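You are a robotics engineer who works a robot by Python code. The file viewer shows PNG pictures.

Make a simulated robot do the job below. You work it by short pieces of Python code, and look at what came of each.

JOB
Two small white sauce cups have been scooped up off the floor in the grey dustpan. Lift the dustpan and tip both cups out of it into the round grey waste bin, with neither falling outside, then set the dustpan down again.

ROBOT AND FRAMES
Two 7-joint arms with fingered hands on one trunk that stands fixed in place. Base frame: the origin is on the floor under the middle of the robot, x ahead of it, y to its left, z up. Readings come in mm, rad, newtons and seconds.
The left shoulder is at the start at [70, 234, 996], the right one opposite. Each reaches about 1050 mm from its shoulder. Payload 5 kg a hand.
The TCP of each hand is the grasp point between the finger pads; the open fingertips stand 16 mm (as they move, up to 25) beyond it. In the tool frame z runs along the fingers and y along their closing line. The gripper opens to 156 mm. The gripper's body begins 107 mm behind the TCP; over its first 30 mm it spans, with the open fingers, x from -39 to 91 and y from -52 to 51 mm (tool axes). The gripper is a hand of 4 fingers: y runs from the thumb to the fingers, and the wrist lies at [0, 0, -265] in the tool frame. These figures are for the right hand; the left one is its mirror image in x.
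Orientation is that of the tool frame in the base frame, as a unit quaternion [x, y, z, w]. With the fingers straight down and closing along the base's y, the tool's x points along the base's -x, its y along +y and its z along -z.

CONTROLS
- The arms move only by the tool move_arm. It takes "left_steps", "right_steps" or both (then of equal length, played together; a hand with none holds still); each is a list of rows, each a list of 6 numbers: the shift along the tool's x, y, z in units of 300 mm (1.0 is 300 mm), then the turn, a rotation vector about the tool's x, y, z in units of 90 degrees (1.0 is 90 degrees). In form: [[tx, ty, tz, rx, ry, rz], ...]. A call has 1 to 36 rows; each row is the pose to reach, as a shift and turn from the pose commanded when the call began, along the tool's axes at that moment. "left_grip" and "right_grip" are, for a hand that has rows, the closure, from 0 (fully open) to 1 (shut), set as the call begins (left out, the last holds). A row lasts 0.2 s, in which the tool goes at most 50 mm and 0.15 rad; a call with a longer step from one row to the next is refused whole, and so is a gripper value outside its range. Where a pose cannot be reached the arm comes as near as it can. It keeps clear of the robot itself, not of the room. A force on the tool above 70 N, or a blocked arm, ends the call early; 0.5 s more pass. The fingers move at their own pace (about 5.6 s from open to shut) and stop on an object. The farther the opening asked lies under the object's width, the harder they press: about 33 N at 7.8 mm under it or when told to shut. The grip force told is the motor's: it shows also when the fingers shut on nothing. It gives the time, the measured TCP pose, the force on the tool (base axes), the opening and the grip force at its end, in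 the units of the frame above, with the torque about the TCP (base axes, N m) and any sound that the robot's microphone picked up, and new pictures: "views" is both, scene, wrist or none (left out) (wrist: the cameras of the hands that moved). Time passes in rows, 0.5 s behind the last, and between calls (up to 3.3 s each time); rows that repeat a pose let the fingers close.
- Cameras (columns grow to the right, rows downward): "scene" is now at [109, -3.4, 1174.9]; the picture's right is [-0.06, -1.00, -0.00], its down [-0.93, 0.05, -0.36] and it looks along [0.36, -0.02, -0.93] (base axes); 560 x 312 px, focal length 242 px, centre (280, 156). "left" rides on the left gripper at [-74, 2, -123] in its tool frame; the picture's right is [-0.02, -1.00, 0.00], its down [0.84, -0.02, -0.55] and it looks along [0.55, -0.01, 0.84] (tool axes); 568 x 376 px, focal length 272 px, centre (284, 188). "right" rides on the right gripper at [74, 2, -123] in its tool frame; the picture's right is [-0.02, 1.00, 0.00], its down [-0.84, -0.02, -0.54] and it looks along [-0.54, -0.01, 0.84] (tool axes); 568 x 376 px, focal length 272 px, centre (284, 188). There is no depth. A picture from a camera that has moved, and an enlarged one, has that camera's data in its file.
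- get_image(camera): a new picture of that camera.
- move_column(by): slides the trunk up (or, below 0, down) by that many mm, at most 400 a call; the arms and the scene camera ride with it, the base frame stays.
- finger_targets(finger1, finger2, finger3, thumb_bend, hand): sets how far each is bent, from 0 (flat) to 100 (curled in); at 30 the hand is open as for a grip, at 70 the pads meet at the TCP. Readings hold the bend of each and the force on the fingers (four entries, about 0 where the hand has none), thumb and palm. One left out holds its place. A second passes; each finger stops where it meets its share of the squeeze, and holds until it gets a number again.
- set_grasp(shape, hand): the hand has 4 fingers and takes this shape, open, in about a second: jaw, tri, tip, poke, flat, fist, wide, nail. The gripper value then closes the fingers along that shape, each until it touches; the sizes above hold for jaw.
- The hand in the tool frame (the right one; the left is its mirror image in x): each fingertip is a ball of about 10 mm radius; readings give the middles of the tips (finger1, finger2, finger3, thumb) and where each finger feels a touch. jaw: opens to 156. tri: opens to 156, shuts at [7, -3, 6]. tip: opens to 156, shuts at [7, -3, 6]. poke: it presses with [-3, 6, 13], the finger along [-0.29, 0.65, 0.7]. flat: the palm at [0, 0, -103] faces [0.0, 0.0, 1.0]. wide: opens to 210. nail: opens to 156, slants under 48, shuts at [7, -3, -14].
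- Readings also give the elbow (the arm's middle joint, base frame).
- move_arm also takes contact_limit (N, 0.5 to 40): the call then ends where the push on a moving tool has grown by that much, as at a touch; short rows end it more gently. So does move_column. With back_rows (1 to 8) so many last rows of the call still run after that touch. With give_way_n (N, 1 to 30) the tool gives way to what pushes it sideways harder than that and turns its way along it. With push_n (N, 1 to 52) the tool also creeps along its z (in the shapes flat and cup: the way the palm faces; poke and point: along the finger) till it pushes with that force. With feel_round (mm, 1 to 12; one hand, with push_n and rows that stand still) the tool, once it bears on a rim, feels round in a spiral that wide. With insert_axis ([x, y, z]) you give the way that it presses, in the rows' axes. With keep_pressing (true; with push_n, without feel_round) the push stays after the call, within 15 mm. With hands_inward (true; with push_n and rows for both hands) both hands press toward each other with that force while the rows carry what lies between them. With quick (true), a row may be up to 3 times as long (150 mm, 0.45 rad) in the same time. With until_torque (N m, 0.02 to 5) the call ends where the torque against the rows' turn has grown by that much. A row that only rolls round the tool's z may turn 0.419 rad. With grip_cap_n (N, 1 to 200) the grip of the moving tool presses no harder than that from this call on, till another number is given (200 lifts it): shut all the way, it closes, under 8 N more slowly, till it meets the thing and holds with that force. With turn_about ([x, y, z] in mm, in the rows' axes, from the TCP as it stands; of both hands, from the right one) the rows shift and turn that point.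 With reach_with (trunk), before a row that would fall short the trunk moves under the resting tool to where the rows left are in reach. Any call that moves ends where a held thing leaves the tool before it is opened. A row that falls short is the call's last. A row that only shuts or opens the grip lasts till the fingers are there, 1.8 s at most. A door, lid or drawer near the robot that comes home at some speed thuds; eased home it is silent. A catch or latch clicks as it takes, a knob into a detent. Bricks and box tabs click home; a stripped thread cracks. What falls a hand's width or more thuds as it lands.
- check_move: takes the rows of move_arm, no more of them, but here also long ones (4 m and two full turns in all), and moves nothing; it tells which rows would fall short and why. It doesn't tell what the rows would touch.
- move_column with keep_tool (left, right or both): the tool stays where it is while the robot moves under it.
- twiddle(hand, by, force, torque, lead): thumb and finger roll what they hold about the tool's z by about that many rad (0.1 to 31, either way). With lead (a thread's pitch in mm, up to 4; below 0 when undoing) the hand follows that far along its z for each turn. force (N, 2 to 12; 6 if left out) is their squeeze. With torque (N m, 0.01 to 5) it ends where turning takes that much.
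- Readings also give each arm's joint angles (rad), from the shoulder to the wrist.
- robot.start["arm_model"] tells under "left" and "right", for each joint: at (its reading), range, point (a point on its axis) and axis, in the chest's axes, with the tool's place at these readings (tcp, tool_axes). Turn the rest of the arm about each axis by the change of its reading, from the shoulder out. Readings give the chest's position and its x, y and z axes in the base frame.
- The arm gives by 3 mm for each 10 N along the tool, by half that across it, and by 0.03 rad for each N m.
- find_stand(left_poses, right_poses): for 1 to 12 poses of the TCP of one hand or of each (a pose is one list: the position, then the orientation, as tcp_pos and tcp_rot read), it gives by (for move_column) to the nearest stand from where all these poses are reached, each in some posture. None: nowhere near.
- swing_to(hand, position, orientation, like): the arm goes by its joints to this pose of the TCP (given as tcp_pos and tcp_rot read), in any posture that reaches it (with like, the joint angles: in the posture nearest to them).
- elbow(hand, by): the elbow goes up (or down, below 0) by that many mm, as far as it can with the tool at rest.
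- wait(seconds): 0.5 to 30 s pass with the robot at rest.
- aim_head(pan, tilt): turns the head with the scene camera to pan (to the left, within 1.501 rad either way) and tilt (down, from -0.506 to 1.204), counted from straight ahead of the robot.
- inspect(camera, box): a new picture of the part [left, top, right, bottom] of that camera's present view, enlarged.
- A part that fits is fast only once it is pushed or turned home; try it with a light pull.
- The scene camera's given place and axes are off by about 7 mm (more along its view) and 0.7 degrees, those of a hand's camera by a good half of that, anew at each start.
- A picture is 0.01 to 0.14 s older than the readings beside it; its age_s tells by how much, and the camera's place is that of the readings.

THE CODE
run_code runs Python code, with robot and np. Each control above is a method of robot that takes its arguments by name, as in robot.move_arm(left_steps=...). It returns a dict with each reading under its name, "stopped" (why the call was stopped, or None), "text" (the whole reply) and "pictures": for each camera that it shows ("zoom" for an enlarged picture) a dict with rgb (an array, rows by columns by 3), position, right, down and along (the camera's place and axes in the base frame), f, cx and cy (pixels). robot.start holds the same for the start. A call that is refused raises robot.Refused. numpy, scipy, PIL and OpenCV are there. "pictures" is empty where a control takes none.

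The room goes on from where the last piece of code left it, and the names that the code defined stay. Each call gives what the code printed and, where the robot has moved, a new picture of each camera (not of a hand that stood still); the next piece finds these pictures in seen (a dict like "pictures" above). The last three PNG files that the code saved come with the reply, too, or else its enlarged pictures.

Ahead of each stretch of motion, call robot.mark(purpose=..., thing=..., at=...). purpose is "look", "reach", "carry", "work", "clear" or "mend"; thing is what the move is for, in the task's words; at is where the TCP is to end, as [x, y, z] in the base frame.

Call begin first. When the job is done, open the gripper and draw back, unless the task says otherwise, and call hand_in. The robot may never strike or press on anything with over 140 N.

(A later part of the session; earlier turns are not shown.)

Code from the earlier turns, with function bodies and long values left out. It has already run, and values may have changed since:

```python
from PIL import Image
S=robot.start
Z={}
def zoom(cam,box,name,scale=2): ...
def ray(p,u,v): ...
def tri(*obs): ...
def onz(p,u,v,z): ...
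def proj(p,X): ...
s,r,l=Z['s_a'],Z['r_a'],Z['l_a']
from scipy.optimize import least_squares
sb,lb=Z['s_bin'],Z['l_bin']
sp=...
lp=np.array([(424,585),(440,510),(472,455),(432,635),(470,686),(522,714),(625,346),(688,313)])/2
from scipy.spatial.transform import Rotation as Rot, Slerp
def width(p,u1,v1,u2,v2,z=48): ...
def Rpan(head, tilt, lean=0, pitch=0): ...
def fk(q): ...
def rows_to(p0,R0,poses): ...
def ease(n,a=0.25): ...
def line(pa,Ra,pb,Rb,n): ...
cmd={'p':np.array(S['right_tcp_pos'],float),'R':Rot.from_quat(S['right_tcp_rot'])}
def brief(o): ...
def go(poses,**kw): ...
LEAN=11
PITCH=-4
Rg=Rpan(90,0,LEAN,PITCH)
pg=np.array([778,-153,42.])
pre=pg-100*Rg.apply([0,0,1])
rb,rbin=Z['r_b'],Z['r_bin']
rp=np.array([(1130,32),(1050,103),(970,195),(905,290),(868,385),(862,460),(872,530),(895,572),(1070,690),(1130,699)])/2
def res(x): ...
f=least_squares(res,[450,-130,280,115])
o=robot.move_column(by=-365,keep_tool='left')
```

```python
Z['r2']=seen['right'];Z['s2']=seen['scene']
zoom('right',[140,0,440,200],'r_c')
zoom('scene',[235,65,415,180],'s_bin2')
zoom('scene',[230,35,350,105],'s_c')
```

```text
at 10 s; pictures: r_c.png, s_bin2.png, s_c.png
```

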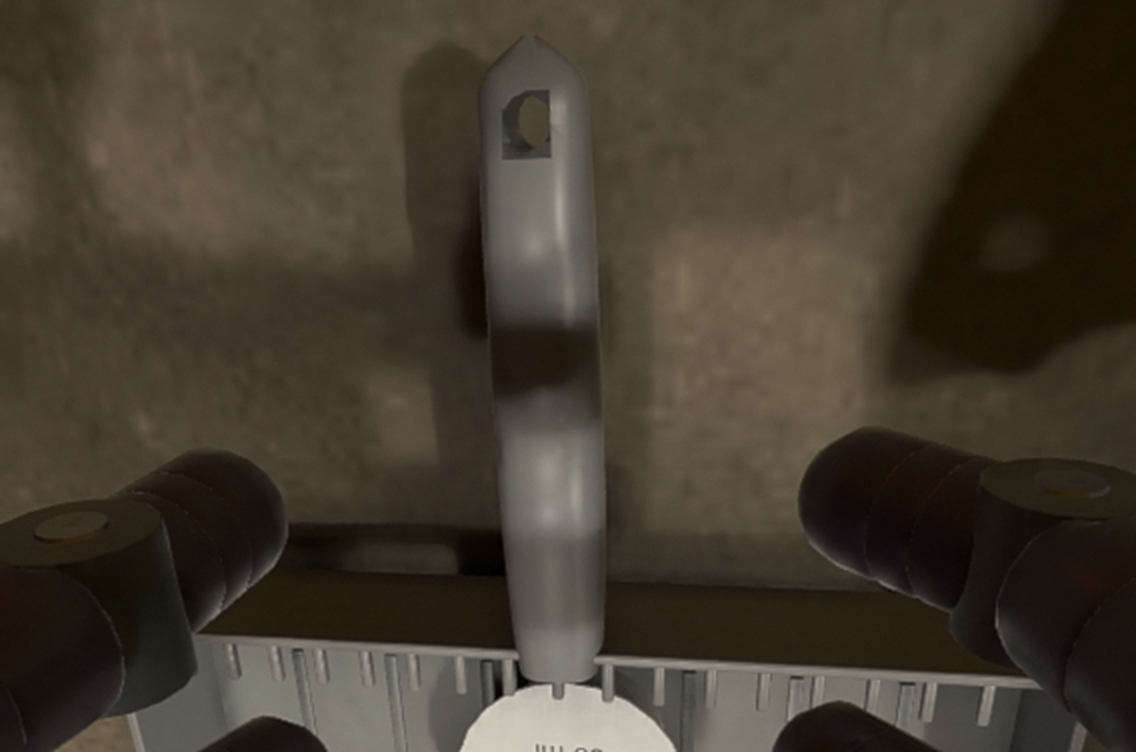

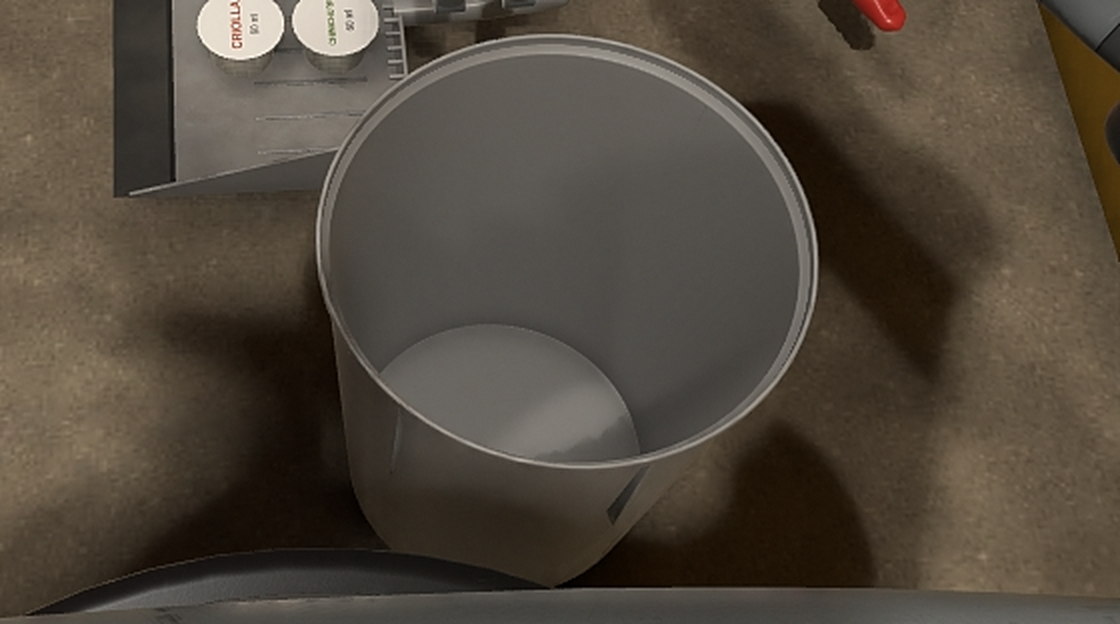

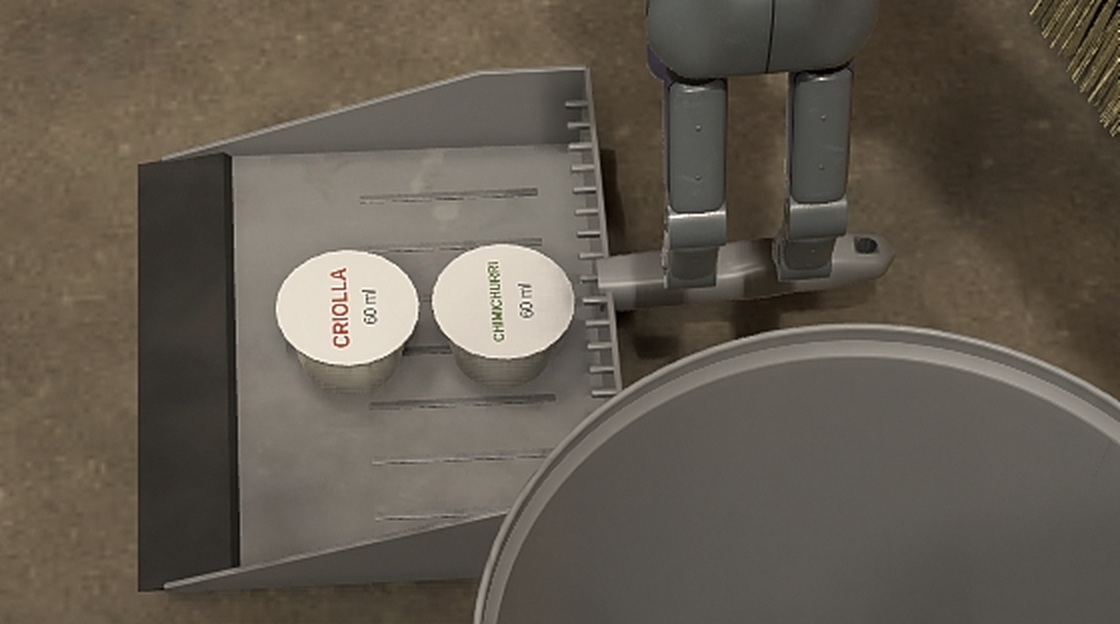

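```python
camof=lambda n:{'z1':0,'z2':1,'z3':2}.get(n,{'s':0,'r':1,'l':2}.get(n[0]))
def corr(p,e):
    A=np.array([p['right'],p['down'],p['along']]).T;A2=A@Rot.from_rotvec(np.radians(e[3:])).as_matrix()
    return dict(position=np.array(p['position'])+A@e[:3],right=A2[:,0],down=A2[:,1],along=A2[:,2],f=p['f'],cx=p['cx'],cy=p['cy'])
OB={
'hole':[('s_a',892,236),('r_a',119,381),('l_a',1016,289),('r_b',567,65),('r_c',526,124),('s_c',866,244)],
'tip':[('s_a',922,244),('r_a',42,375),('r_b',569,27),('r_c',531,35),('s_c',895,256)],
'tooth':[('s_a',613,266),('r_a',715,343),('l_a',318,262),('r_c',558,697),('s_c',580,278)],
'chimi':[('s_a',533,284),('z2',544,418),('z3',546,128),('r_b',562,434),('s_c',503,301)],
'crio':[('s_a',378,291),('z2',706,414),('z3',356,122),('r_b',558,568),('s_c',347,307)],
'bnt':[('s_a',658,510),('z2',506,120),('z3',582,486),('r_b',834,344)],
'bft':[('s_a',617,37),('z2',406,684),('r_b',311,343),('s_c',586,68)],
'lipn':[('s_a',171,577),('z2',986,90),('z3',36,442),('r_b',772,718),('s_c',138,591)],
'lipf':[('s_a',163,116),('r_b',357,696),('s_c',138,165)],
'bnb':[('z2',468,106),('r_b',822,322)],
'bfb':[('z2',374,640),('r_b',334,323)],
}
sp3=np.array([(317,230),(335,155),(405,78),(545,34),(680,62),(780,150),(818,260),(790,360),(720,432),(590,467),(470,446),(380,385),(333,310)])/2
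RIM=[('s_bin',sp),('l_bin',lp),('r_bin',rp),('s_bin2',sp3)]
names=list(OB)
X0=np.concatenate([np.zeros(18),[440,-140,272,120]]+[tri(*[(Z[n],u/2,v/2) for n,u,v in OB[k]])[0] for k in names])
def resb(x):
    E=x[:18].reshape(3,6);B=x[18:22];P=x[22:].reshape(-1,3);out=[]
    for i,k in enumerate(names):
        for n,u,v in OB[k]: out+=list((proj(corr(Z[n],E[camof(n)]),P[i])-[u/2,v/2])/Z[n]['f']/0.0015)
        if k in('lipn','lipf','bnb','bfb'): out.append((P[i][2]-1)/1.0)
    for n,pp in RIM:
        c=corr(Z[n],E[camof(n)]);out+=[(np.linalg.norm(onz(c,u,v,B[2])[:2]-B[:2])-B[3])/1.5 for u,v in pp]
    out+=list(E[0]/[5,5,8,.5,.5,.5])+list(E[1]/[3,3,4,.3,.3,.3])+list(E[2]/[3,3,4,.3,.3,.3])
    return np.array(out)
fb=least_squares(resb,X0);E=fb.x[:18].reshape(3,6);B=fb.x[18:22];PP=dict(zip(names,fb.x[22:].reshape(-1,3)))
print(E.round(2),B.round(1),np.sqrt(np.mean(fb.fun**2)))
for k in PP:print(k,PP[k].round(1))
C=lambda n:corr(Z[n],E[camof(n)])
# handle axis from silhouettes' midlines
mid=[('l_a',600,271),('l_a',800,278),('l_a',395,267),('r_a',450,348),('r_a',300,358),('r_a',120,370.5),('r_a',620,340),('s_a',721,261),('s_a',791,255),('s_a',881,247),('r_c',537,150),('r_c',546,350),('r_c',555,550),('s_c',640,279),('s_c',750,270),('s_c',860,259)]
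def resh(x):
    a=np.array([x[0],-100,x[1]]);d=np.array([x[2],-230,x[3]])-a;out=[]
    for n,u,v in mid:
        o_,r_=ray(C(n),u/2,v/2);nn=np.cross(r_,d);out.append((a-o_)@nn/np.linalg.norm(nn))
    return out
fh=least_squares(resh,[778,42,778,55]);print(fh.x.round(1),fh.fun.round(1))
```

```text
[[ 0.8   3.84 -2.28 -0.11 -0.07  0.  ]
 [-0.43  0.86 -3.01  0.18 -0.15  0.54]
 [ 3.69  0.59 -1.09 -0.03  0.36 -0.43]] [ 438.9 -142.4  269.6  119.8] 0.48242319649388016
hole [ 777.8 -215.    58.9]
tip [ 777.9 -229.    50.8]
tooth [777.9 -90.5  45.9]
chimi [778.1 -56.2  33.4]
crio [777.9  14.1  34.4]
bnt [ 656.2 -102.5   47.5]
bft [ 898.9 -101.7   47.3]
lipn [656.8 112.3   0.8]
lipf [898.3 112.7   1. ]
bnb [ 656.1 -102.4    1. ]
bfb [ 898.4 -103.1    0.9]
[777.2  43.4 778.4  50.3] [ 0.1 -0.1 -0.3 -0.2  0.   0.4  0.3  0.2  0.1  0.3 -0.4 -0.1  0.3 -0.1
 -0.5 -0.1]
at 10 s; pictures: none, as the robot has not moved
```

```python
PITCH=-3
Rg=Rpan(90,0,LEAN,PITCH);pg=np.array([777.7,-151,46.1])+8*Rg.apply([0,0,1]);print(pg)
cmd['p']=np.array(o['right_tcp_pos'],float);cmd['R']=Rot.from_quat(o['right_tcp_rot'])
path=line(cmd['p'],cmd['R'],pg,Rg,8)
ck=robot.check_move(right_steps=rows_to(cmd['p'],cmd['R'],path));print(ck['text'])
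if 'every row is in reach' in ck['text']:
    robot.mark(purpose='reach',thing='grey dustpan handle',at=pg.tolist())
    o=go(path,right_grip=0.68);brief(o)
```

```text
[ 779.22437999 -151.41868765   38.25774482]
every row is in reach
right fingertips at the last pose, as now bent (base frame): [[737.0, -174.0, 24.0], [737.0, -130.0, 22.0], [824.0, -130.0, 39.0], [824.0, -174.0, 42.0]]
time 11.6
stopped None
right_tcp_pos [779.6, -151.3, 36.4]
right_tcp_rot [-0.703, 0.704, -0.087, 0.052]
right_force [-0.2, -0.1, 0.1]
right_wrist_torque [0.01, 0.0, 0.01]
right_grip_width 49.8
right_gripper_force 0.1
right_finger forces [0.1, 0.0, 0.1, 0.0, 0.0, 0.0]
right_fingertips [[22.0, 34.5, 6.3], [-22.1, 34.2, 5.0], [-21.9, -33.6, 5.7], [22.4, -33.9, 6.4]]
right_joint angles [0.948, 0.257, -1.035, 0.634, -2.321, 1.11, 0.349]
right_elbow [360.6, -295.3, 445.2]
chest position [0.5, 0.1, 633.1]
left_tcp_pos [717.4, 217.8, 537.5]
at 12 s; pictures: scene, right
```

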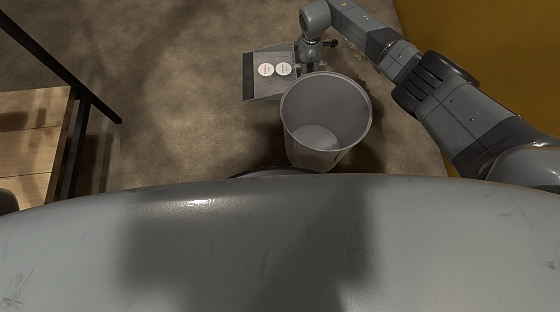

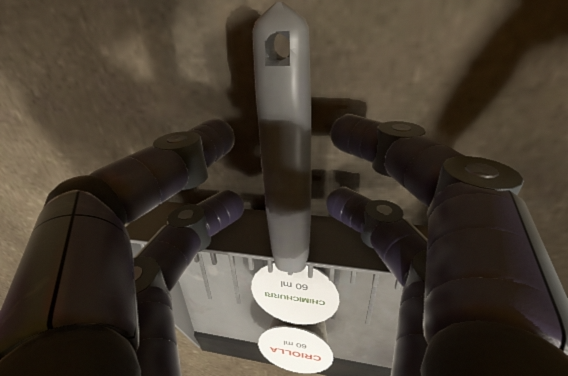

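```python
Z['r3']=seen['right']
o=go([(cmd['p'],cmd['R'])]*2,right_grip=1.0);print(o['text'])
```

```text
time: 14.0
left_tcp_pos: [717.6, 217.7, 537.3]
left_tcp_rot: [-0.001, 1.0, 0.0, -0.001]
left_force: [-0.7, -0.6, -1.3]
left_mean force: [0.0, -0.13, 0.03]
left_wrist_torque: [-0.02, 0.04, 0.0]
left_grip_width: 155.9
left_gripper_force: 0.0
left_shape: jaw
left_bend: [30.0, 30.0, 30.0, 30.0]
left_finger forces: [0.0, 0.0, 0.0, 0.0, 0.0, 0.0]
left_fingertips: [[-21.3, 88.1, 6.2], [22.1, 88.0, 5.9], [21.5, -88.1, 5.8], [-21.3, -87.9, 5.9]]
left_joint angles: [1.489, 0.618, -1.059, 1.44, 1.433, -2.019, 2.344]
left_elbow: [372.7, 414.1, 624.3]
right_tcp_pos: [780.2, -151.9, 35.2]
right_tcp_rot: [-0.703, 0.704, -0.088, 0.053]
right_force: [0.3, 0.0, -2.3]
right_mean force: [-0.05, 0.0, -0.56]
right_wrist_torque: [-0.05, -0.08, -0.02]
right_grip_width: 6.3
right_gripper_force: 0.0
right_shape: jaw
right_bend: [72.0, 71.0, 72.0, 69.0]
right_finger forces: [0.1, 0.1, 0.1, 0.1, 0.1, 0.0]
right_fingertips: [[22.3, 6.2, 4.2], [-21.7, 10.3, 3.2], [-21.8, -4.4, 4.1], [21.6, -8.8, 5.5]]
right_joint angles: [0.948, 0.255, -1.037, 0.628, -2.321, 1.107, 0.349]
right_elbow: [360.1, -289.8, 442.2]
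right joints allow a turn about the tool's z of: [2.793, -3.316]
trunk travel left (down, up): [-18.0, 922.0]
chest position: [0.7, 0.1, 633.1]
chest axes: [[1.0, 0.0, -0.0004], [0.0, 1.0, 0.0], [0.0004, 0.0, 1.0]]
head pan, tilt: [-0.058, 1.201]
stopped in row 2 (right hand): the held thing left the tool; the commanded pose is now the measured one
at 14 s; pictures: scene, right
```

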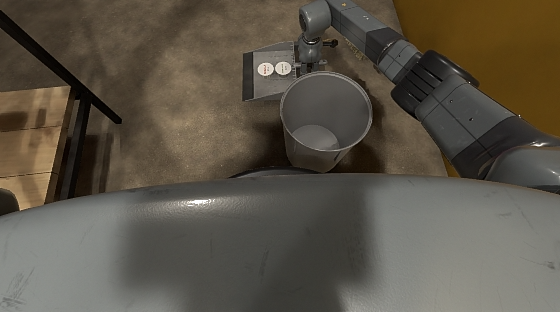

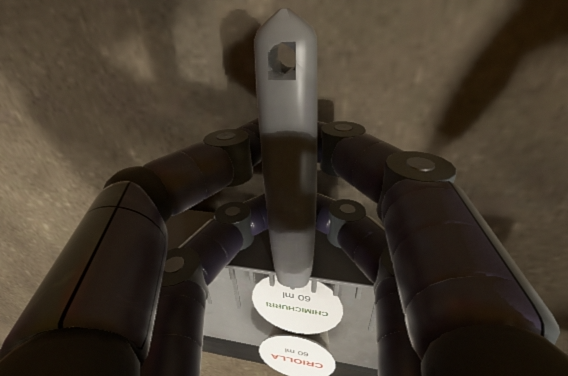

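```python
Z['r4']=seen['right'];o_close=o
zoom('right',[130,60,440,270],'r_d')
zoom('scene',[230,35,350,105],'s_d')
zoom('right',[0,0,568,376],'r_e')
```

```text
at 14 s; pictures: r_d.png, s_d.png, r_e.png
```

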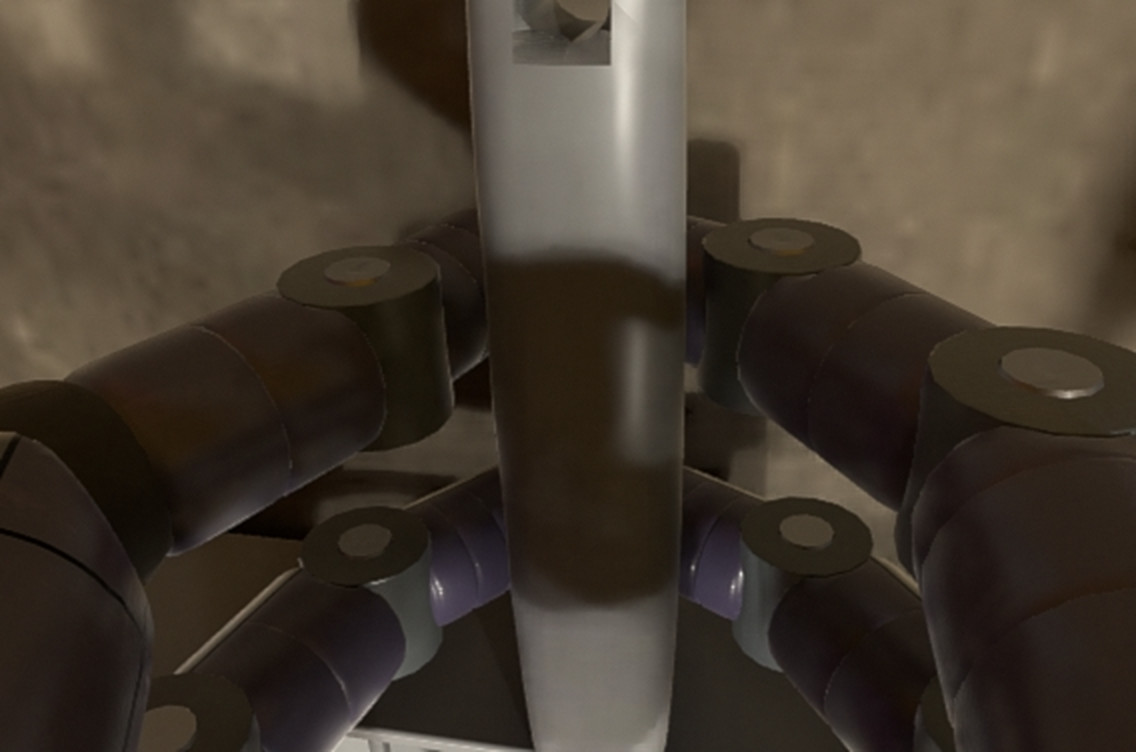

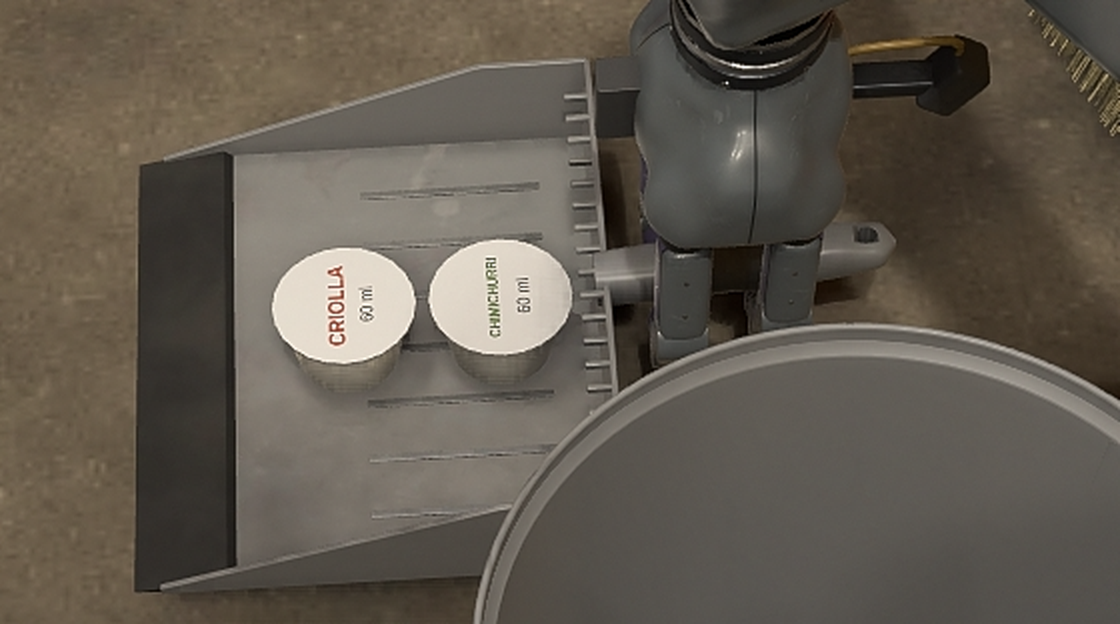

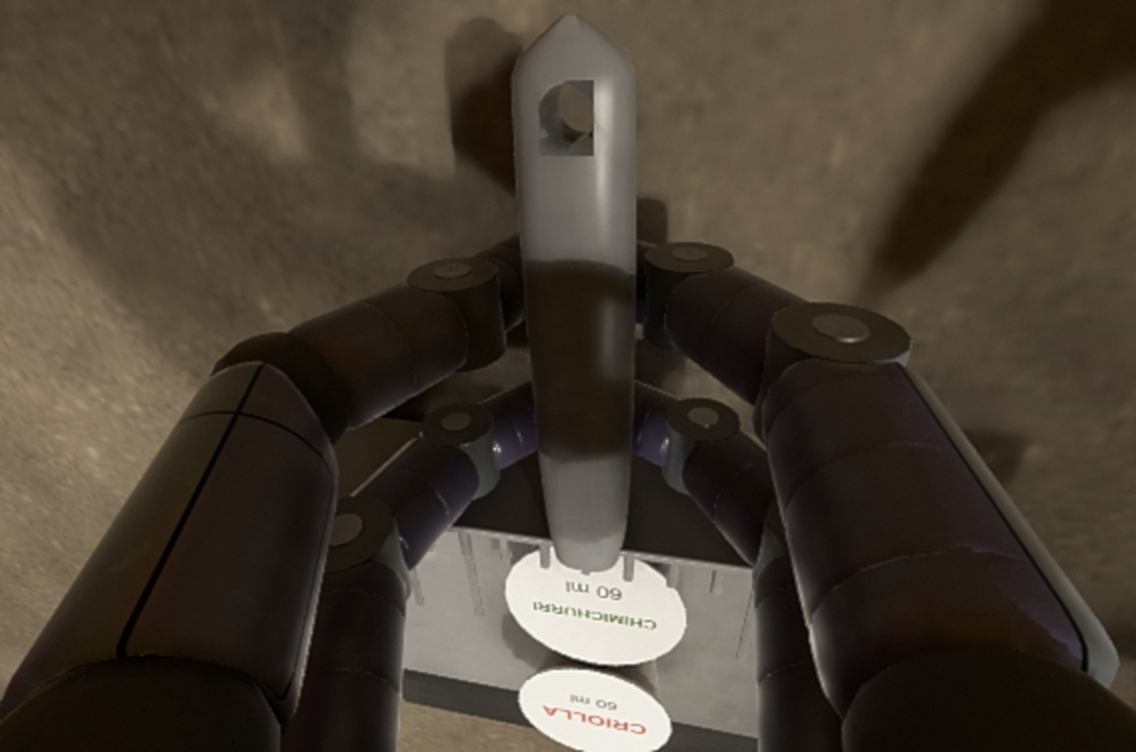

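```python
def toolcam(p,o_):
    P=np.array(o_['right_tcp_pos']);Rr=Rot.from_quat(o_['right_tcp_rot']).inv()
    return dict(position=Rr.apply(np.array(p['position'])-P),right=Rr.apply(p['right']),down=Rr.apply(p['down']),along=Rr.apply(p['along']),f=p['f'],cx=p['cx'],cy=p['cy'])
def onx(p,u,v,x):
    o_,d=ray(p,u,v);return (o_+d*(x-o_[0])/d[0]).round(1)
for nm,c in (('raw',toolcam(Z['r_e'],o_close)),('corr',toolcam(C('r_e'),o_close))):
    print(nm,c['position'])
    print('near distal joints',onx(c,452/2,270/2,33),onx(c,687/2,253/2,33),'mid',onx(c,840/2,327/2,34))
    print('far distal joints',onx(c,455/2,422/2,-11),onx(c,704/2,417/2,-11),'mid',onx(c,343/2,528/2,-10))
    print('open 50: near',onx(c,174,138,33),onx(c,400,126,33),onx(c,487,171,34),'far',onx(c,185,214,-11),onx(c,383,210,-11))
    print('open 70: near',onx(c,158,140,33),onx(c,423,128,33),onx(c,505,174,34),'far',onx(c,169,216,-11),onx(c,401,211,-11))
h=tri((C('r_e'),566/2,118/2),(C('s_d'),866/2,234/2));t=tri((C('r_e'),571/2,14/2),(C('s_d'),896/2,244/2));to=tri((C('r_e'),586/2,574/2),(C('s_d'),578/2,273/2))
print(h,t,to)
print(tri((C('r_e'),596/2,604/2),(C('s_d'),501/2,297/2)))
print(onz(C('s_d'),135/2,591/2,1),onz(C('s_d'),140/2,165/2,1))
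Rm=Rot.from_quat(o_close['right_tcp_rot']);Pm=np.array(o_close['right_tcp_pos'])
print('tool frame',[Rm.inv().apply(x[0]-Pm).round(1) for x in (h,t,to)])
print('before closing: predicted',proj(C('r3'),PP['hole']),proj(C('r3'),PP['tip']),proj(C('r3'),PP['tooth']))
Image.fromarray(np.asarray(Z['r3']['rgb']).astype(np.uint8)).resize((1136,752),Image.LANCZOS).save('r3.png')
```

```text
raw [  73.86068546   -0.85309813 -122.89821547]
near distal joints [ 33.  -25.2 -19.9] [ 33.   22.9 -13.3] mid [ 34.   39.6 -49. ]
far distal joints [-11.  -32.  -12.4] [-11.   31.6 -12.2] mid [-10.  -48.1 -47.9]
open 50: near [ 33.  -45.5 -21.8] [ 33.   46.1 -14.2] [ 34.   56.5 -54.4] far [-11.  -53.3 -14.3] [-11.   46.7 -13.9]
open 70: near [ 33.  -51.2 -23.5] [ 33.   54.3 -17. ] [ 34.   60.4 -56.3] far [-11.  -60.9 -15.7] [-11.   55.4 -15. ]
corr [  74.78139907   -1.25900752 -125.89659232]
near distal joints [ 33.  -26.6 -18.9] [ 33.   23.  -13.5] mid [ 34.   39.8 -50.6]
far distal joints [-11.  -33.4 -13. ] [-11.   31.  -13.8] mid [-10. -50. -49.]
open 50: near [ 33.  -47.8 -20.4] [ 33.   46.5 -15.1] [ 34.   56.8 -56.4] far [-11.  -55.2 -14.6] [-11.   46.3 -15.8]
open 70: near [ 33.  -53.9 -22. ] [ 33.   54.8 -18.2] [ 34.   60.6 -58.4] far [-11.  -63.1 -15.9] [-11.  55. -17.]
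(array([ 775.4, -213.2,   67.9]), [0.6, 0.6]) (array([ 775.8, -227.7,   60.3]), [0.6, 0.6]) (array([776.1, -88.3,  52.3]), [0.9, 0.9])
(array([776.3, -54.8,  37.7]), [0.1, 0.1])
[656.07017554 114.21822562   1.        ] [897.48319481 111.57950124   1.        ]
tool frame [array([ 62.9,  -1.6, -29.9]), array([ 77. ,  -0.4, -21.7]), array([-62.7,   0.4, -20.7])]
before closing: predicted [280.73737016  48.83882897] [283.63903789   2.26056765] [292.14169745 273.88201296]
at 14 s; pictures: r3.png
```

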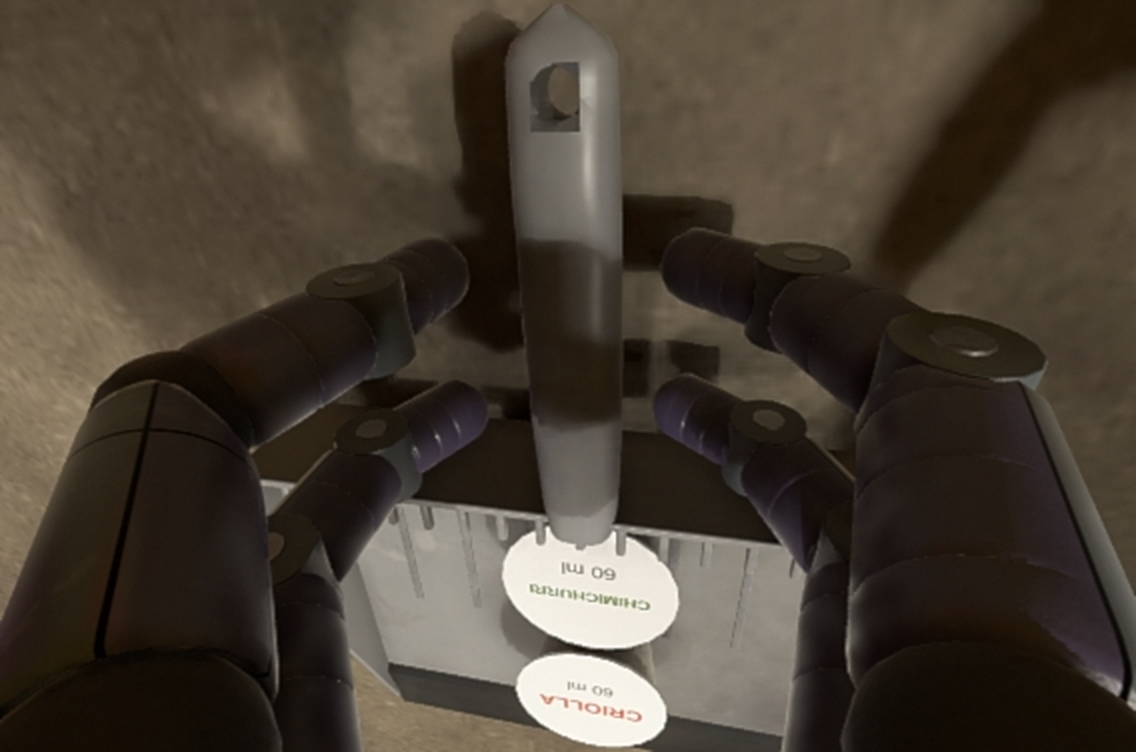

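```python
PITCH=-8
Rg=Rpan(89.6,0,LEAN,PITCH);hc=np.array([776.3,-149,46.0]);pg=hc-4*Rg.apply([0,0,1]);print(pg)
robot.mark(purpose='mend',thing='grey dustpan handle',at=pg.tolist())
path=[(cmd['p']+[0,0,0.3*i],cmd['R']) for i in (1,2,3)]
path+=line(path[-1][0],cmd['R'],pg,Rg,5)
o=go(path,right_grip=0.73);brief(o)
```

```text
[ 775.54809661 -148.43804467   49.88829622]
time 16.8
stopped None
right_tcp_pos [774.8, -147.0, 51.0]
right_tcp_rot [-0.695, 0.709, -0.116, 0.017]
right_force [-0.4, -0.5, -0.7]
right_wrist_torque [0.02, 0.0, -0.01]
right_grip_width 40.6
right_gripper_force 0.0
right_finger forces [0.0, 0.0, 0.0, 0.0, 0.1, 0.1]
right_fingertips [[22.6, 31.0, 6.1], [-21.6, 30.9, 6.5], [-21.6, -31.0, 5.9], [21.8, -29.4, 7.2]]
right_joint angles [0.979, 0.243, -1.089, 0.667, -2.382, 1.189, 0.452]
right_elbow [369.6, -289.0, 450.5]
chest position [0.5, 0.2, 633.1]
left_tcp_pos [717.5, 217.8, 537.4]
at 17 s; pictures: scene, right
```

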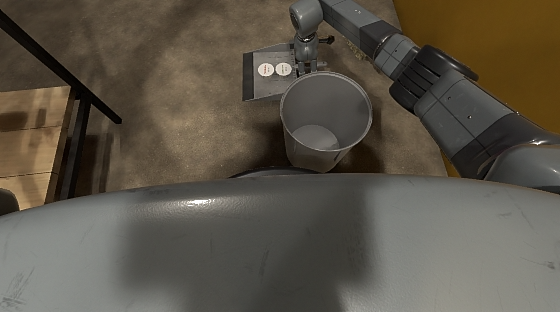

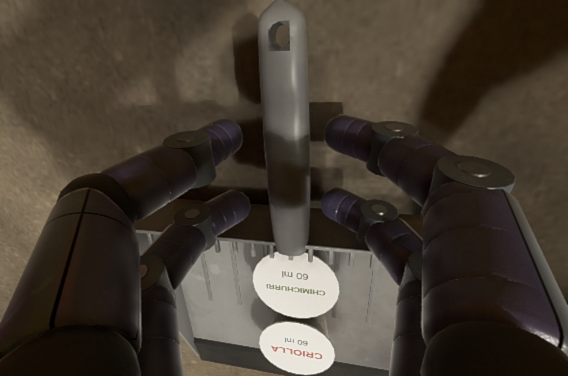

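```python
Z['r5']=seen['right'];o5=o
zoom('scene',[230,35,350,105],'s_e')
Image.fromarray(np.asarray(Z['r5']['rgb']).astype(np.uint8)).resize((1136,752),Image.LANCZOS).save('r5.png')
Rm=Rot.from_quat(o['right_tcp_rot']);Pm=np.array(o['right_tcp_pos'])
for k in ('hole','tip','tooth','chimi'):print(k,2*proj(C('r5'),PP[k]).round(1),2*proj(C('s_e'),PP[k]).round(1))
print([Rm.inv().apply(np.array([776.5,y,43.4+(-100-y)*6.9/130])-Pm).round(1) for y in (-126,-170)])
print([(2*proj(C('r5'),Pm+Rm.apply(t))).round() for t in o['right_fingertips']])
```

```text
hole [543.6  65.4] [864.8 244.4]
tip [547.8  -8.4] [893.  255.8]
tooth [575.4 512.4] [581. 278.]
chimi [584.2 565.4] [503.6 300.8]
[array([-21.7,  -0.4,   3.4]), array([22.2, -1.1,  7.3])]
[array([695., 265.]), array([681., 405.]), array([474., 412.]), array([460., 274.])]
at 17 s; pictures: s_e.png, r5.png
```

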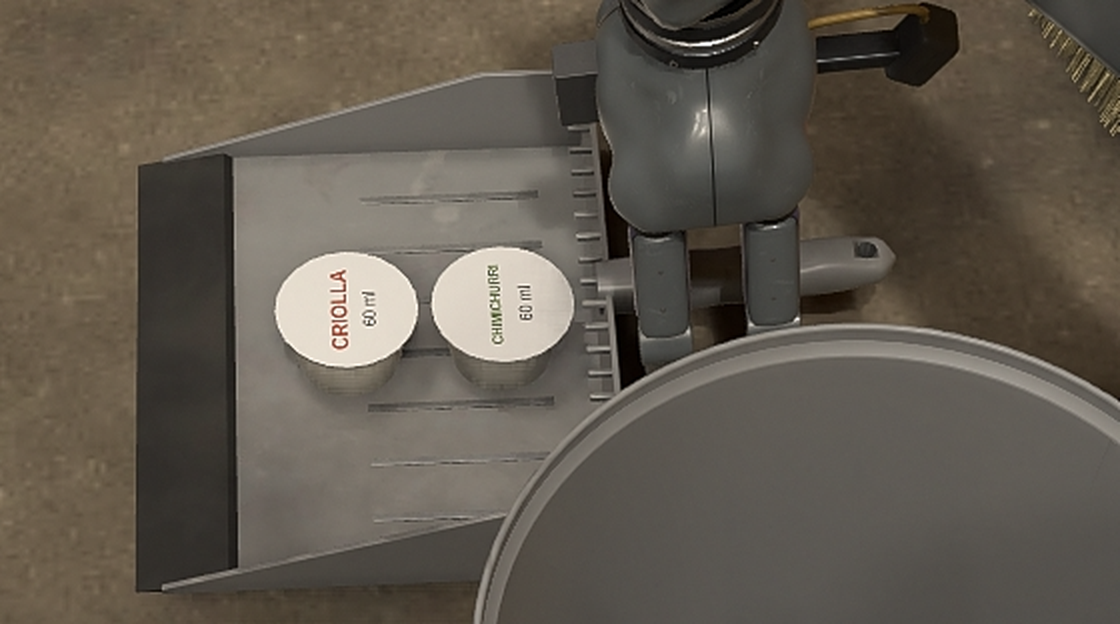

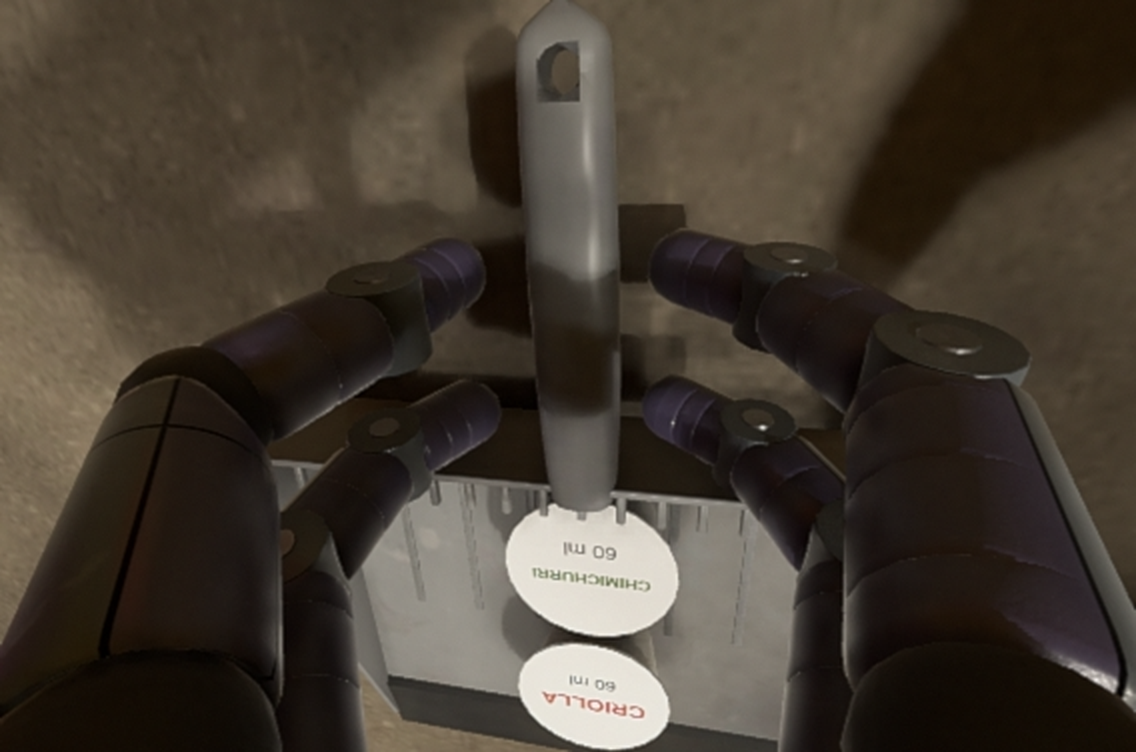

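```python
pg=pg+[-1.2,0,-0.8]
robot.mark(purpose='reach',thing='grey dustpan handle',at=pg.tolist())
o=go([(pg,Rg)]*7,right_grip=1.0);print(o['text'])
```

```text
time: 19.5
left_tcp_pos: [717.6, 217.8, 537.2]
left_tcp_rot: [-0.001, 1.0, 0.0, -0.001]
left_force: [-0.7, -0.2, 0.5]
left_mean force: [0.14, -0.01, -0.01]
left_wrist_torque: [0.04, 0.0, -0.01]
left_grip_width: 155.9
left_gripper_force: 0.0
left_shape: jaw
left_bend: [30.0, 30.0, 30.0, 30.0]
left_finger forces: [0.0, 0.0, 0.1, 0.1, 0.1, 0.1]
left_fingertips: [[-21.3, 88.1, 6.2], [22.1, 88.0, 5.9], [21.5, -88.1, 5.8], [-21.3, -87.9, 5.9]]
left_joint angles: [1.489, 0.618, -1.059, 1.44, 1.433, -2.019, 2.344]
left_elbow: [372.7, 414.1, 624.3]
right_tcp_pos: [774.1, -146.2, 50.2]
right_tcp_rot: [-0.696, 0.709, -0.115, 0.014]
right_force: [0.5, 0.6, 0.2]
right_mean force: [-0.17, 0.03, 0.16]
right_wrist_torque: [-0.11, 0.2, 0.07]
right_grip_width: 18.4
right_gripper_force: 32.9
right_shape: jaw
right_bend: [66.0, 65.0, 67.0, 66.0]
right_finger forces: [29.4, 28.8, 27.4, 0.1, 30.4, 0.1]
right_fingertips: [[22.1, 17.9, 5.8], [-22.2, 19.4, 5.5], [-21.7, -15.5, 5.8], [21.5, -17.0, 5.4]]
right_touch: [[22.7, 12.3, 7.4], [-21.8, 12.6, 7.4], [-21.7, -9.2, 4.1], [21.5, -11.4, 3.5]]
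right_joint angles: [0.979, 0.241, -1.091, 0.668, -2.384, 1.194, 0.454]
right_elbow: [368.1, -291.4, 451.1]
right joints allow a turn about the tool's z of: [2.618, -3.491]
trunk travel left (down, up): [-18.0, 922.0]
chest position: [0.7, 0.1, 633.1]
chest axes: [[1.0, 0.0001, -0.0005], [-0.0001, 1.0, 0.0], [0.0005, 0.0, 1.0]]
head pan, tilt: [-0.058, 1.201]
at 20 s; pictures: scene, right
```

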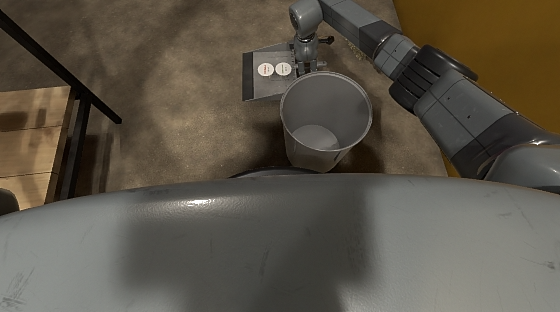

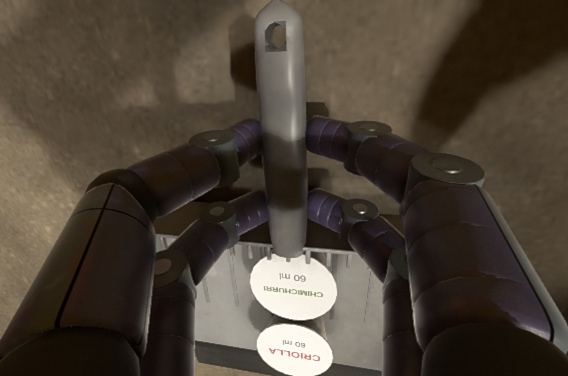

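```python
Z['r6']=seen['right'];o6=o
HEAD0=89.6
p1=pg+[-5,0,45];R1=Rpan(HEAD0,-4,LEAN,PITCH)
robot.mark(purpose='carry',thing='grey dustpan with the two sauce cups',at=(p1+[0,0,280]).tolist())
o=go(line(cmd['p'],cmd['R'],p1,R1,7));brief(o);print(o['right_touch'])
```

```text
time 21.4
stopped None
right_tcp_pos [770.8, -148.2, 96.2]
right_tcp_rot [-0.694, 0.712, -0.094, 0.038]
right_force [0.3, 0.1, -4.2]
right_wrist_torque [-0.51, 0.0, 0.0]
right_grip_width 18.5
right_gripper_force 33.7
right_finger forces [31.5, 27.0, 27.1, 0.0, 31.4, 0.0]
right_fingertips [[22.1, 17.9, 5.8], [-21.6, 18.7, 5.8], [-21.7, -15.5, 5.8], [21.5, -17.0, 5.4]]
right_joint angles [0.977, 0.354, -1.068, 0.862, -2.316, 1.269, 0.476]
right_elbow [362.0, -327.3, 454.4]
chest position [0.7, 0.1, 633.1]
left_tcp_pos [717.6, 217.7, 537.1]
[[21.4, 12.2, 5.5], [-22.2, 12.7, 6.9], [-22.3, -9.4, 3.9], [21.9, -10.5, 4.0]]
at 21 s; pictures: scene, right
```

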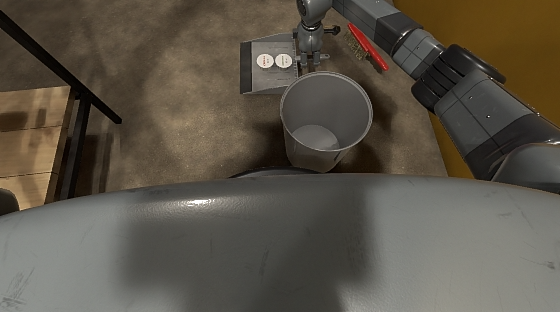

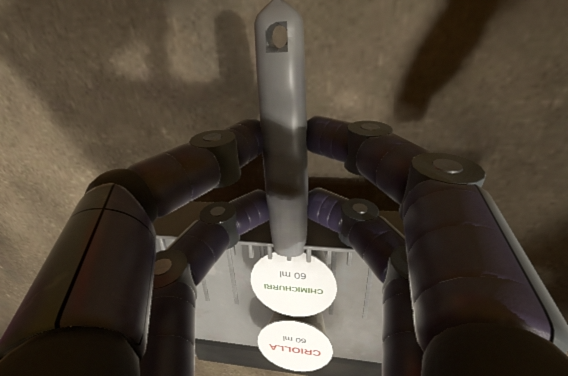

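```python
Z['r7']=seen['right'];o7=o
o=robot.move_column(by=280,keep_tool='left');brief(o);print(o.get('right_touch'))
```

```text
time 26.0
stopped None
right_tcp_pos [770.0, -148.0, 375.3]
right_tcp_rot [-0.695, 0.712, -0.092, 0.038]
right_force [0.6, 0.7, -3.3]
right_wrist_torque [-0.47, -0.02, 0.0]
right_grip_width 18.8
right_gripper_force 33.2
right_finger forces [32.1, 27.9, 28.0, 0.0, 31.9, 0.0]
right_fingertips [[22.1, 17.9, 5.8], [-21.6, 18.7, 5.8], [-21.7, -15.5, 5.8], [21.5, -17.0, 5.4]]
right_joint angles [0.969, 0.354, -1.054, 0.862, -2.323, 1.267, 0.469]
right_elbow [360.0, -325.7, 735.6]
chest position [0.0, -0.9, 911.9]
left_tcp_pos [717.9, 217.6, 538.4]
[[22.3, 12.6, 6.2], [-21.1, 13.3, 7.0], [-22.2, -9.2, 3.5], [22.0, -10.1, 4.9]]
at 26 s; pictures: scene, right
```

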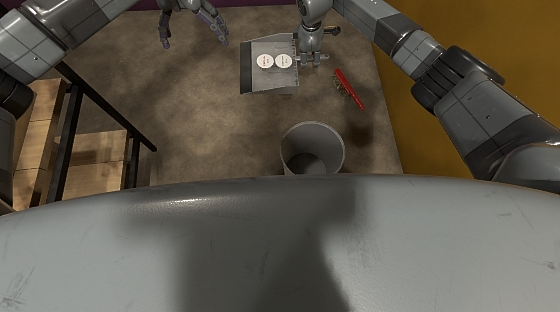

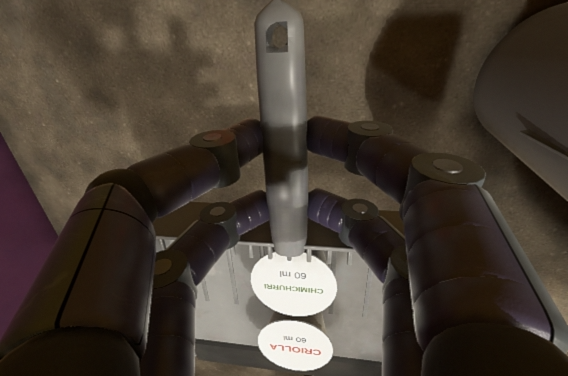

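```python
Z['r8']=seen['right'];o8=o
cmd['p']=cmd['p']+[0,0,280]
zoom('scene',[220,25,350,100],'s_f')
zoom('right',[170,225,400,376],'r_f')
```

```text
at 26 s; pictures: s_f.png, r_f.png
```

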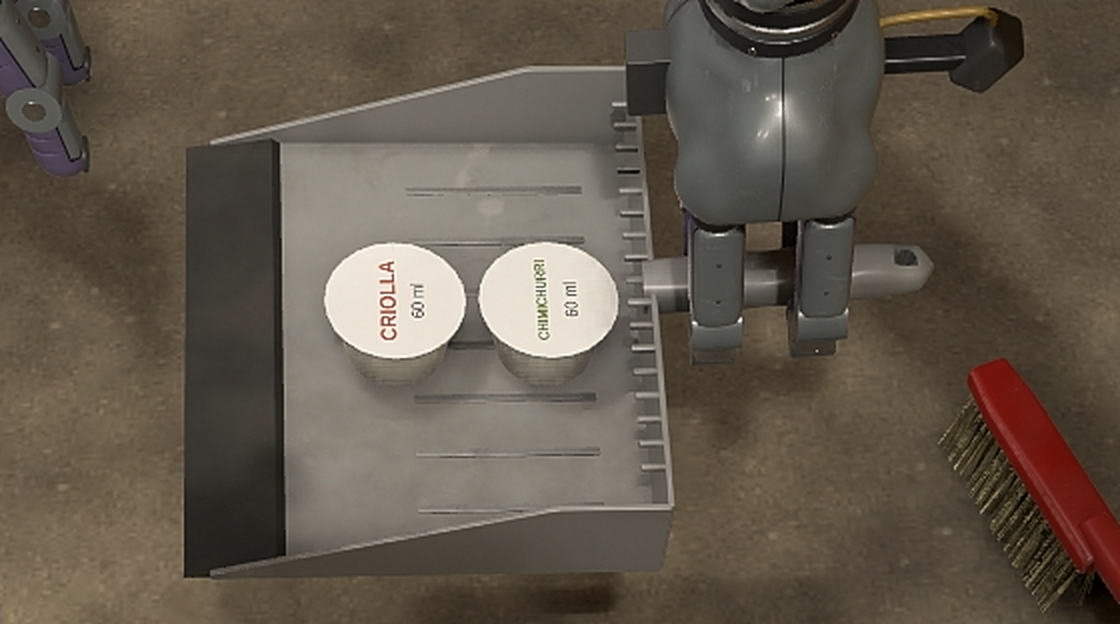

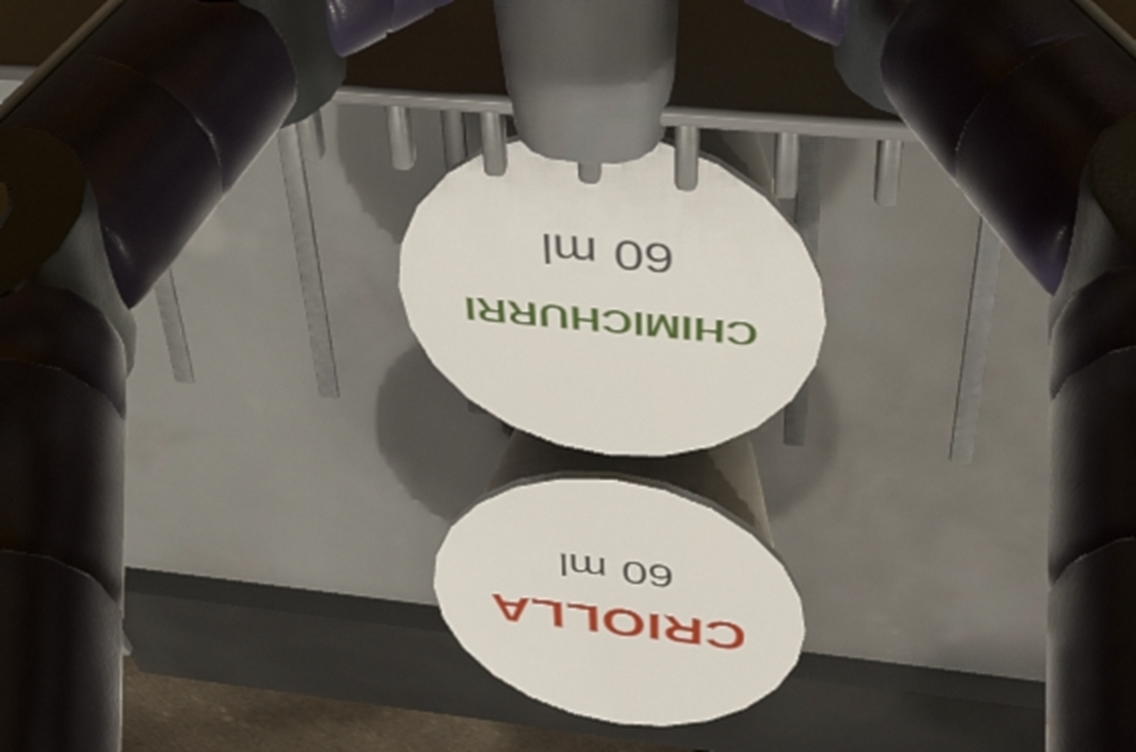

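```python
O0=np.array([777.7,-147,46.])
def fitpan(obs,guess,lipline=None):
    def rs(x):
        Rr=Rot.from_rotvec(x[3:]);out=[]
        for k,n,u,v in obs: out+=list((proj(C(n),x[:3]+Rr.apply(PP[k]-O0))-[u/2,v/2])/Z[n]['f']/0.002)
        if lipline:
            a=x[:3]+Rr.apply(PP['lipn']-O0);b=x[:3]+Rr.apply(PP['lipf']-O0)
            for n,u,v in lipline:
                o_,d=ray(C(n),u/2,v/2);nn=np.cross(d,b-a);out.append((a-o_)@nn/np.linalg.norm(nn))
        return out
    f=least_squares(rs,guess);return f.x[:3],Rot.from_rotvec(f.x[3:]),f.fun
t_,R_,fun=fitpan([('lipn','s_f',184,577),('lipf','s_f',186,148),('bnt','s_f',671,507),('bnb','s_f',664,573),('hole','s_f',905,256),('tip','s_f',934,268),('tooth','s_f',626,280),('tooth','r_f',590,178),('hole','r8',553,72)],[770,-148,371,0,0,0],[('r_f',150,672),('r_f',600,739)])
print(t_.round(1),R_.as_euler('xyz',degrees=True).round(1),np.round(fun,1))
Rm=Rot.from_quat(o8['right_tcp_rot']);Pm=np.array(o8['right_tcp_pos'])
PT={k:Rm.inv().apply(t_+R_.apply(PP[k]-O0)-Pm) for k in PP}   # pan points in tool frame
for k in ('lipn','lipf','bnb','bfb'):print(k,(Pm+Rm.apply(PT[k])).round(1))
lipT=(PT['lipn']+PT['lipf'])/2;Rrel=R_.inv()*Rm   # tool in pan frame
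print(lipT,(cmd['R'].inv()*Rm).as_rotvec(),cmd['p']-Pm)
def lip_pose(lip,head,tilt):
    Rr=Rot.from_euler('z',head-90,degrees=True)*Rot.from_euler('x',-tilt,degrees=True)*Rrel
    return np.array(lip,float)-Rr.apply(lipT),Rr
for head in (120,140,155,170):
    d=np.array([np.cos(np.radians(head)),np.sin(np.radians(head)),0]);lip=np.array([B[0],B[1],295])-40*d
    ps=[lip_pose(lip,head,t) for t in (0,15,30,45,60,70)]
    print(head,[(p.round().tolist(),(p+Rr.apply([0,0,-265])).round().tolist()) for p,Rr in ps[::2]])
    print(robot.check_move(right_steps=rows_to(cmd['p'],cmd['R'],ps))['text'].split('\n')[0])
```

```text
[ 769.8 -145.8  372.7] [ 2.1 -2.1 -0.5] [-0.  -0.2 -0.1  0.3  0.1 -0.4 -0.9 -1.4 -0.4 -0.1 -0.9 -0.1 -0.3 -0.1
  0.3 -0.1  0.  -0.2 -0.6  0.7]
lipn [652.4 115.9 332.7]
lipf [893.7 114.4 341.7]
bnb [650.2 -98.6 325. ]
bfb [ 892.4 -101.2  333.8]
[-265.23012696    8.46395964   17.35156044] [-0.00635751  0.00599043 -0.00375157] [-0.65190339 -0.43804467 -1.21170378]
120 [([590.0, -403.0, 343.0], [541.0, -397.0, 603.0]), ([561.0, -352.0, 467.0], [449.0, -237.0, 678.0]), ([504.0, -254.0, 545.0], [350.0, -65.0, 650.0])]
every row is in reach
140 [([670.0, -336.0, 343.0], [622.0, -346.0, 603.0]), ([625.0, -298.0, 467.0], [480.0, -227.0, 678.0]), ([538.0, -225.0, 545.0], [329.0, -100.0, 650.0])]
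every row is in reach
155 [([712.0, -269.0, 343.0], [669.0, -292.0, 603.0]), ([659.0, -245.0, 467.0], [501.0, -214.0, 678.0]), ([556.0, -197.0, 545.0], [322.0, -130.0, 650.0])]
every row is in reach
170 [([736.0, -194.0, 343.0], [700.0, -227.0, 603.0]), ([678.0, -184.0, 467.0], [517.0, -195.0, 678.0]), ([566.0, -164.0, 545.0], [323.0, -161.0, 650.0])]
right hand would fall short: row 5, 6 (row 5: joint 3, 5 at its end (1 is at the shoulder); short by 44.0 mm and 0.175 rad; another posture of the arm reaches the last pose; with reach_with the robot looks for a place from which the rows are in reach)
at 26 s; pictures: scene
```

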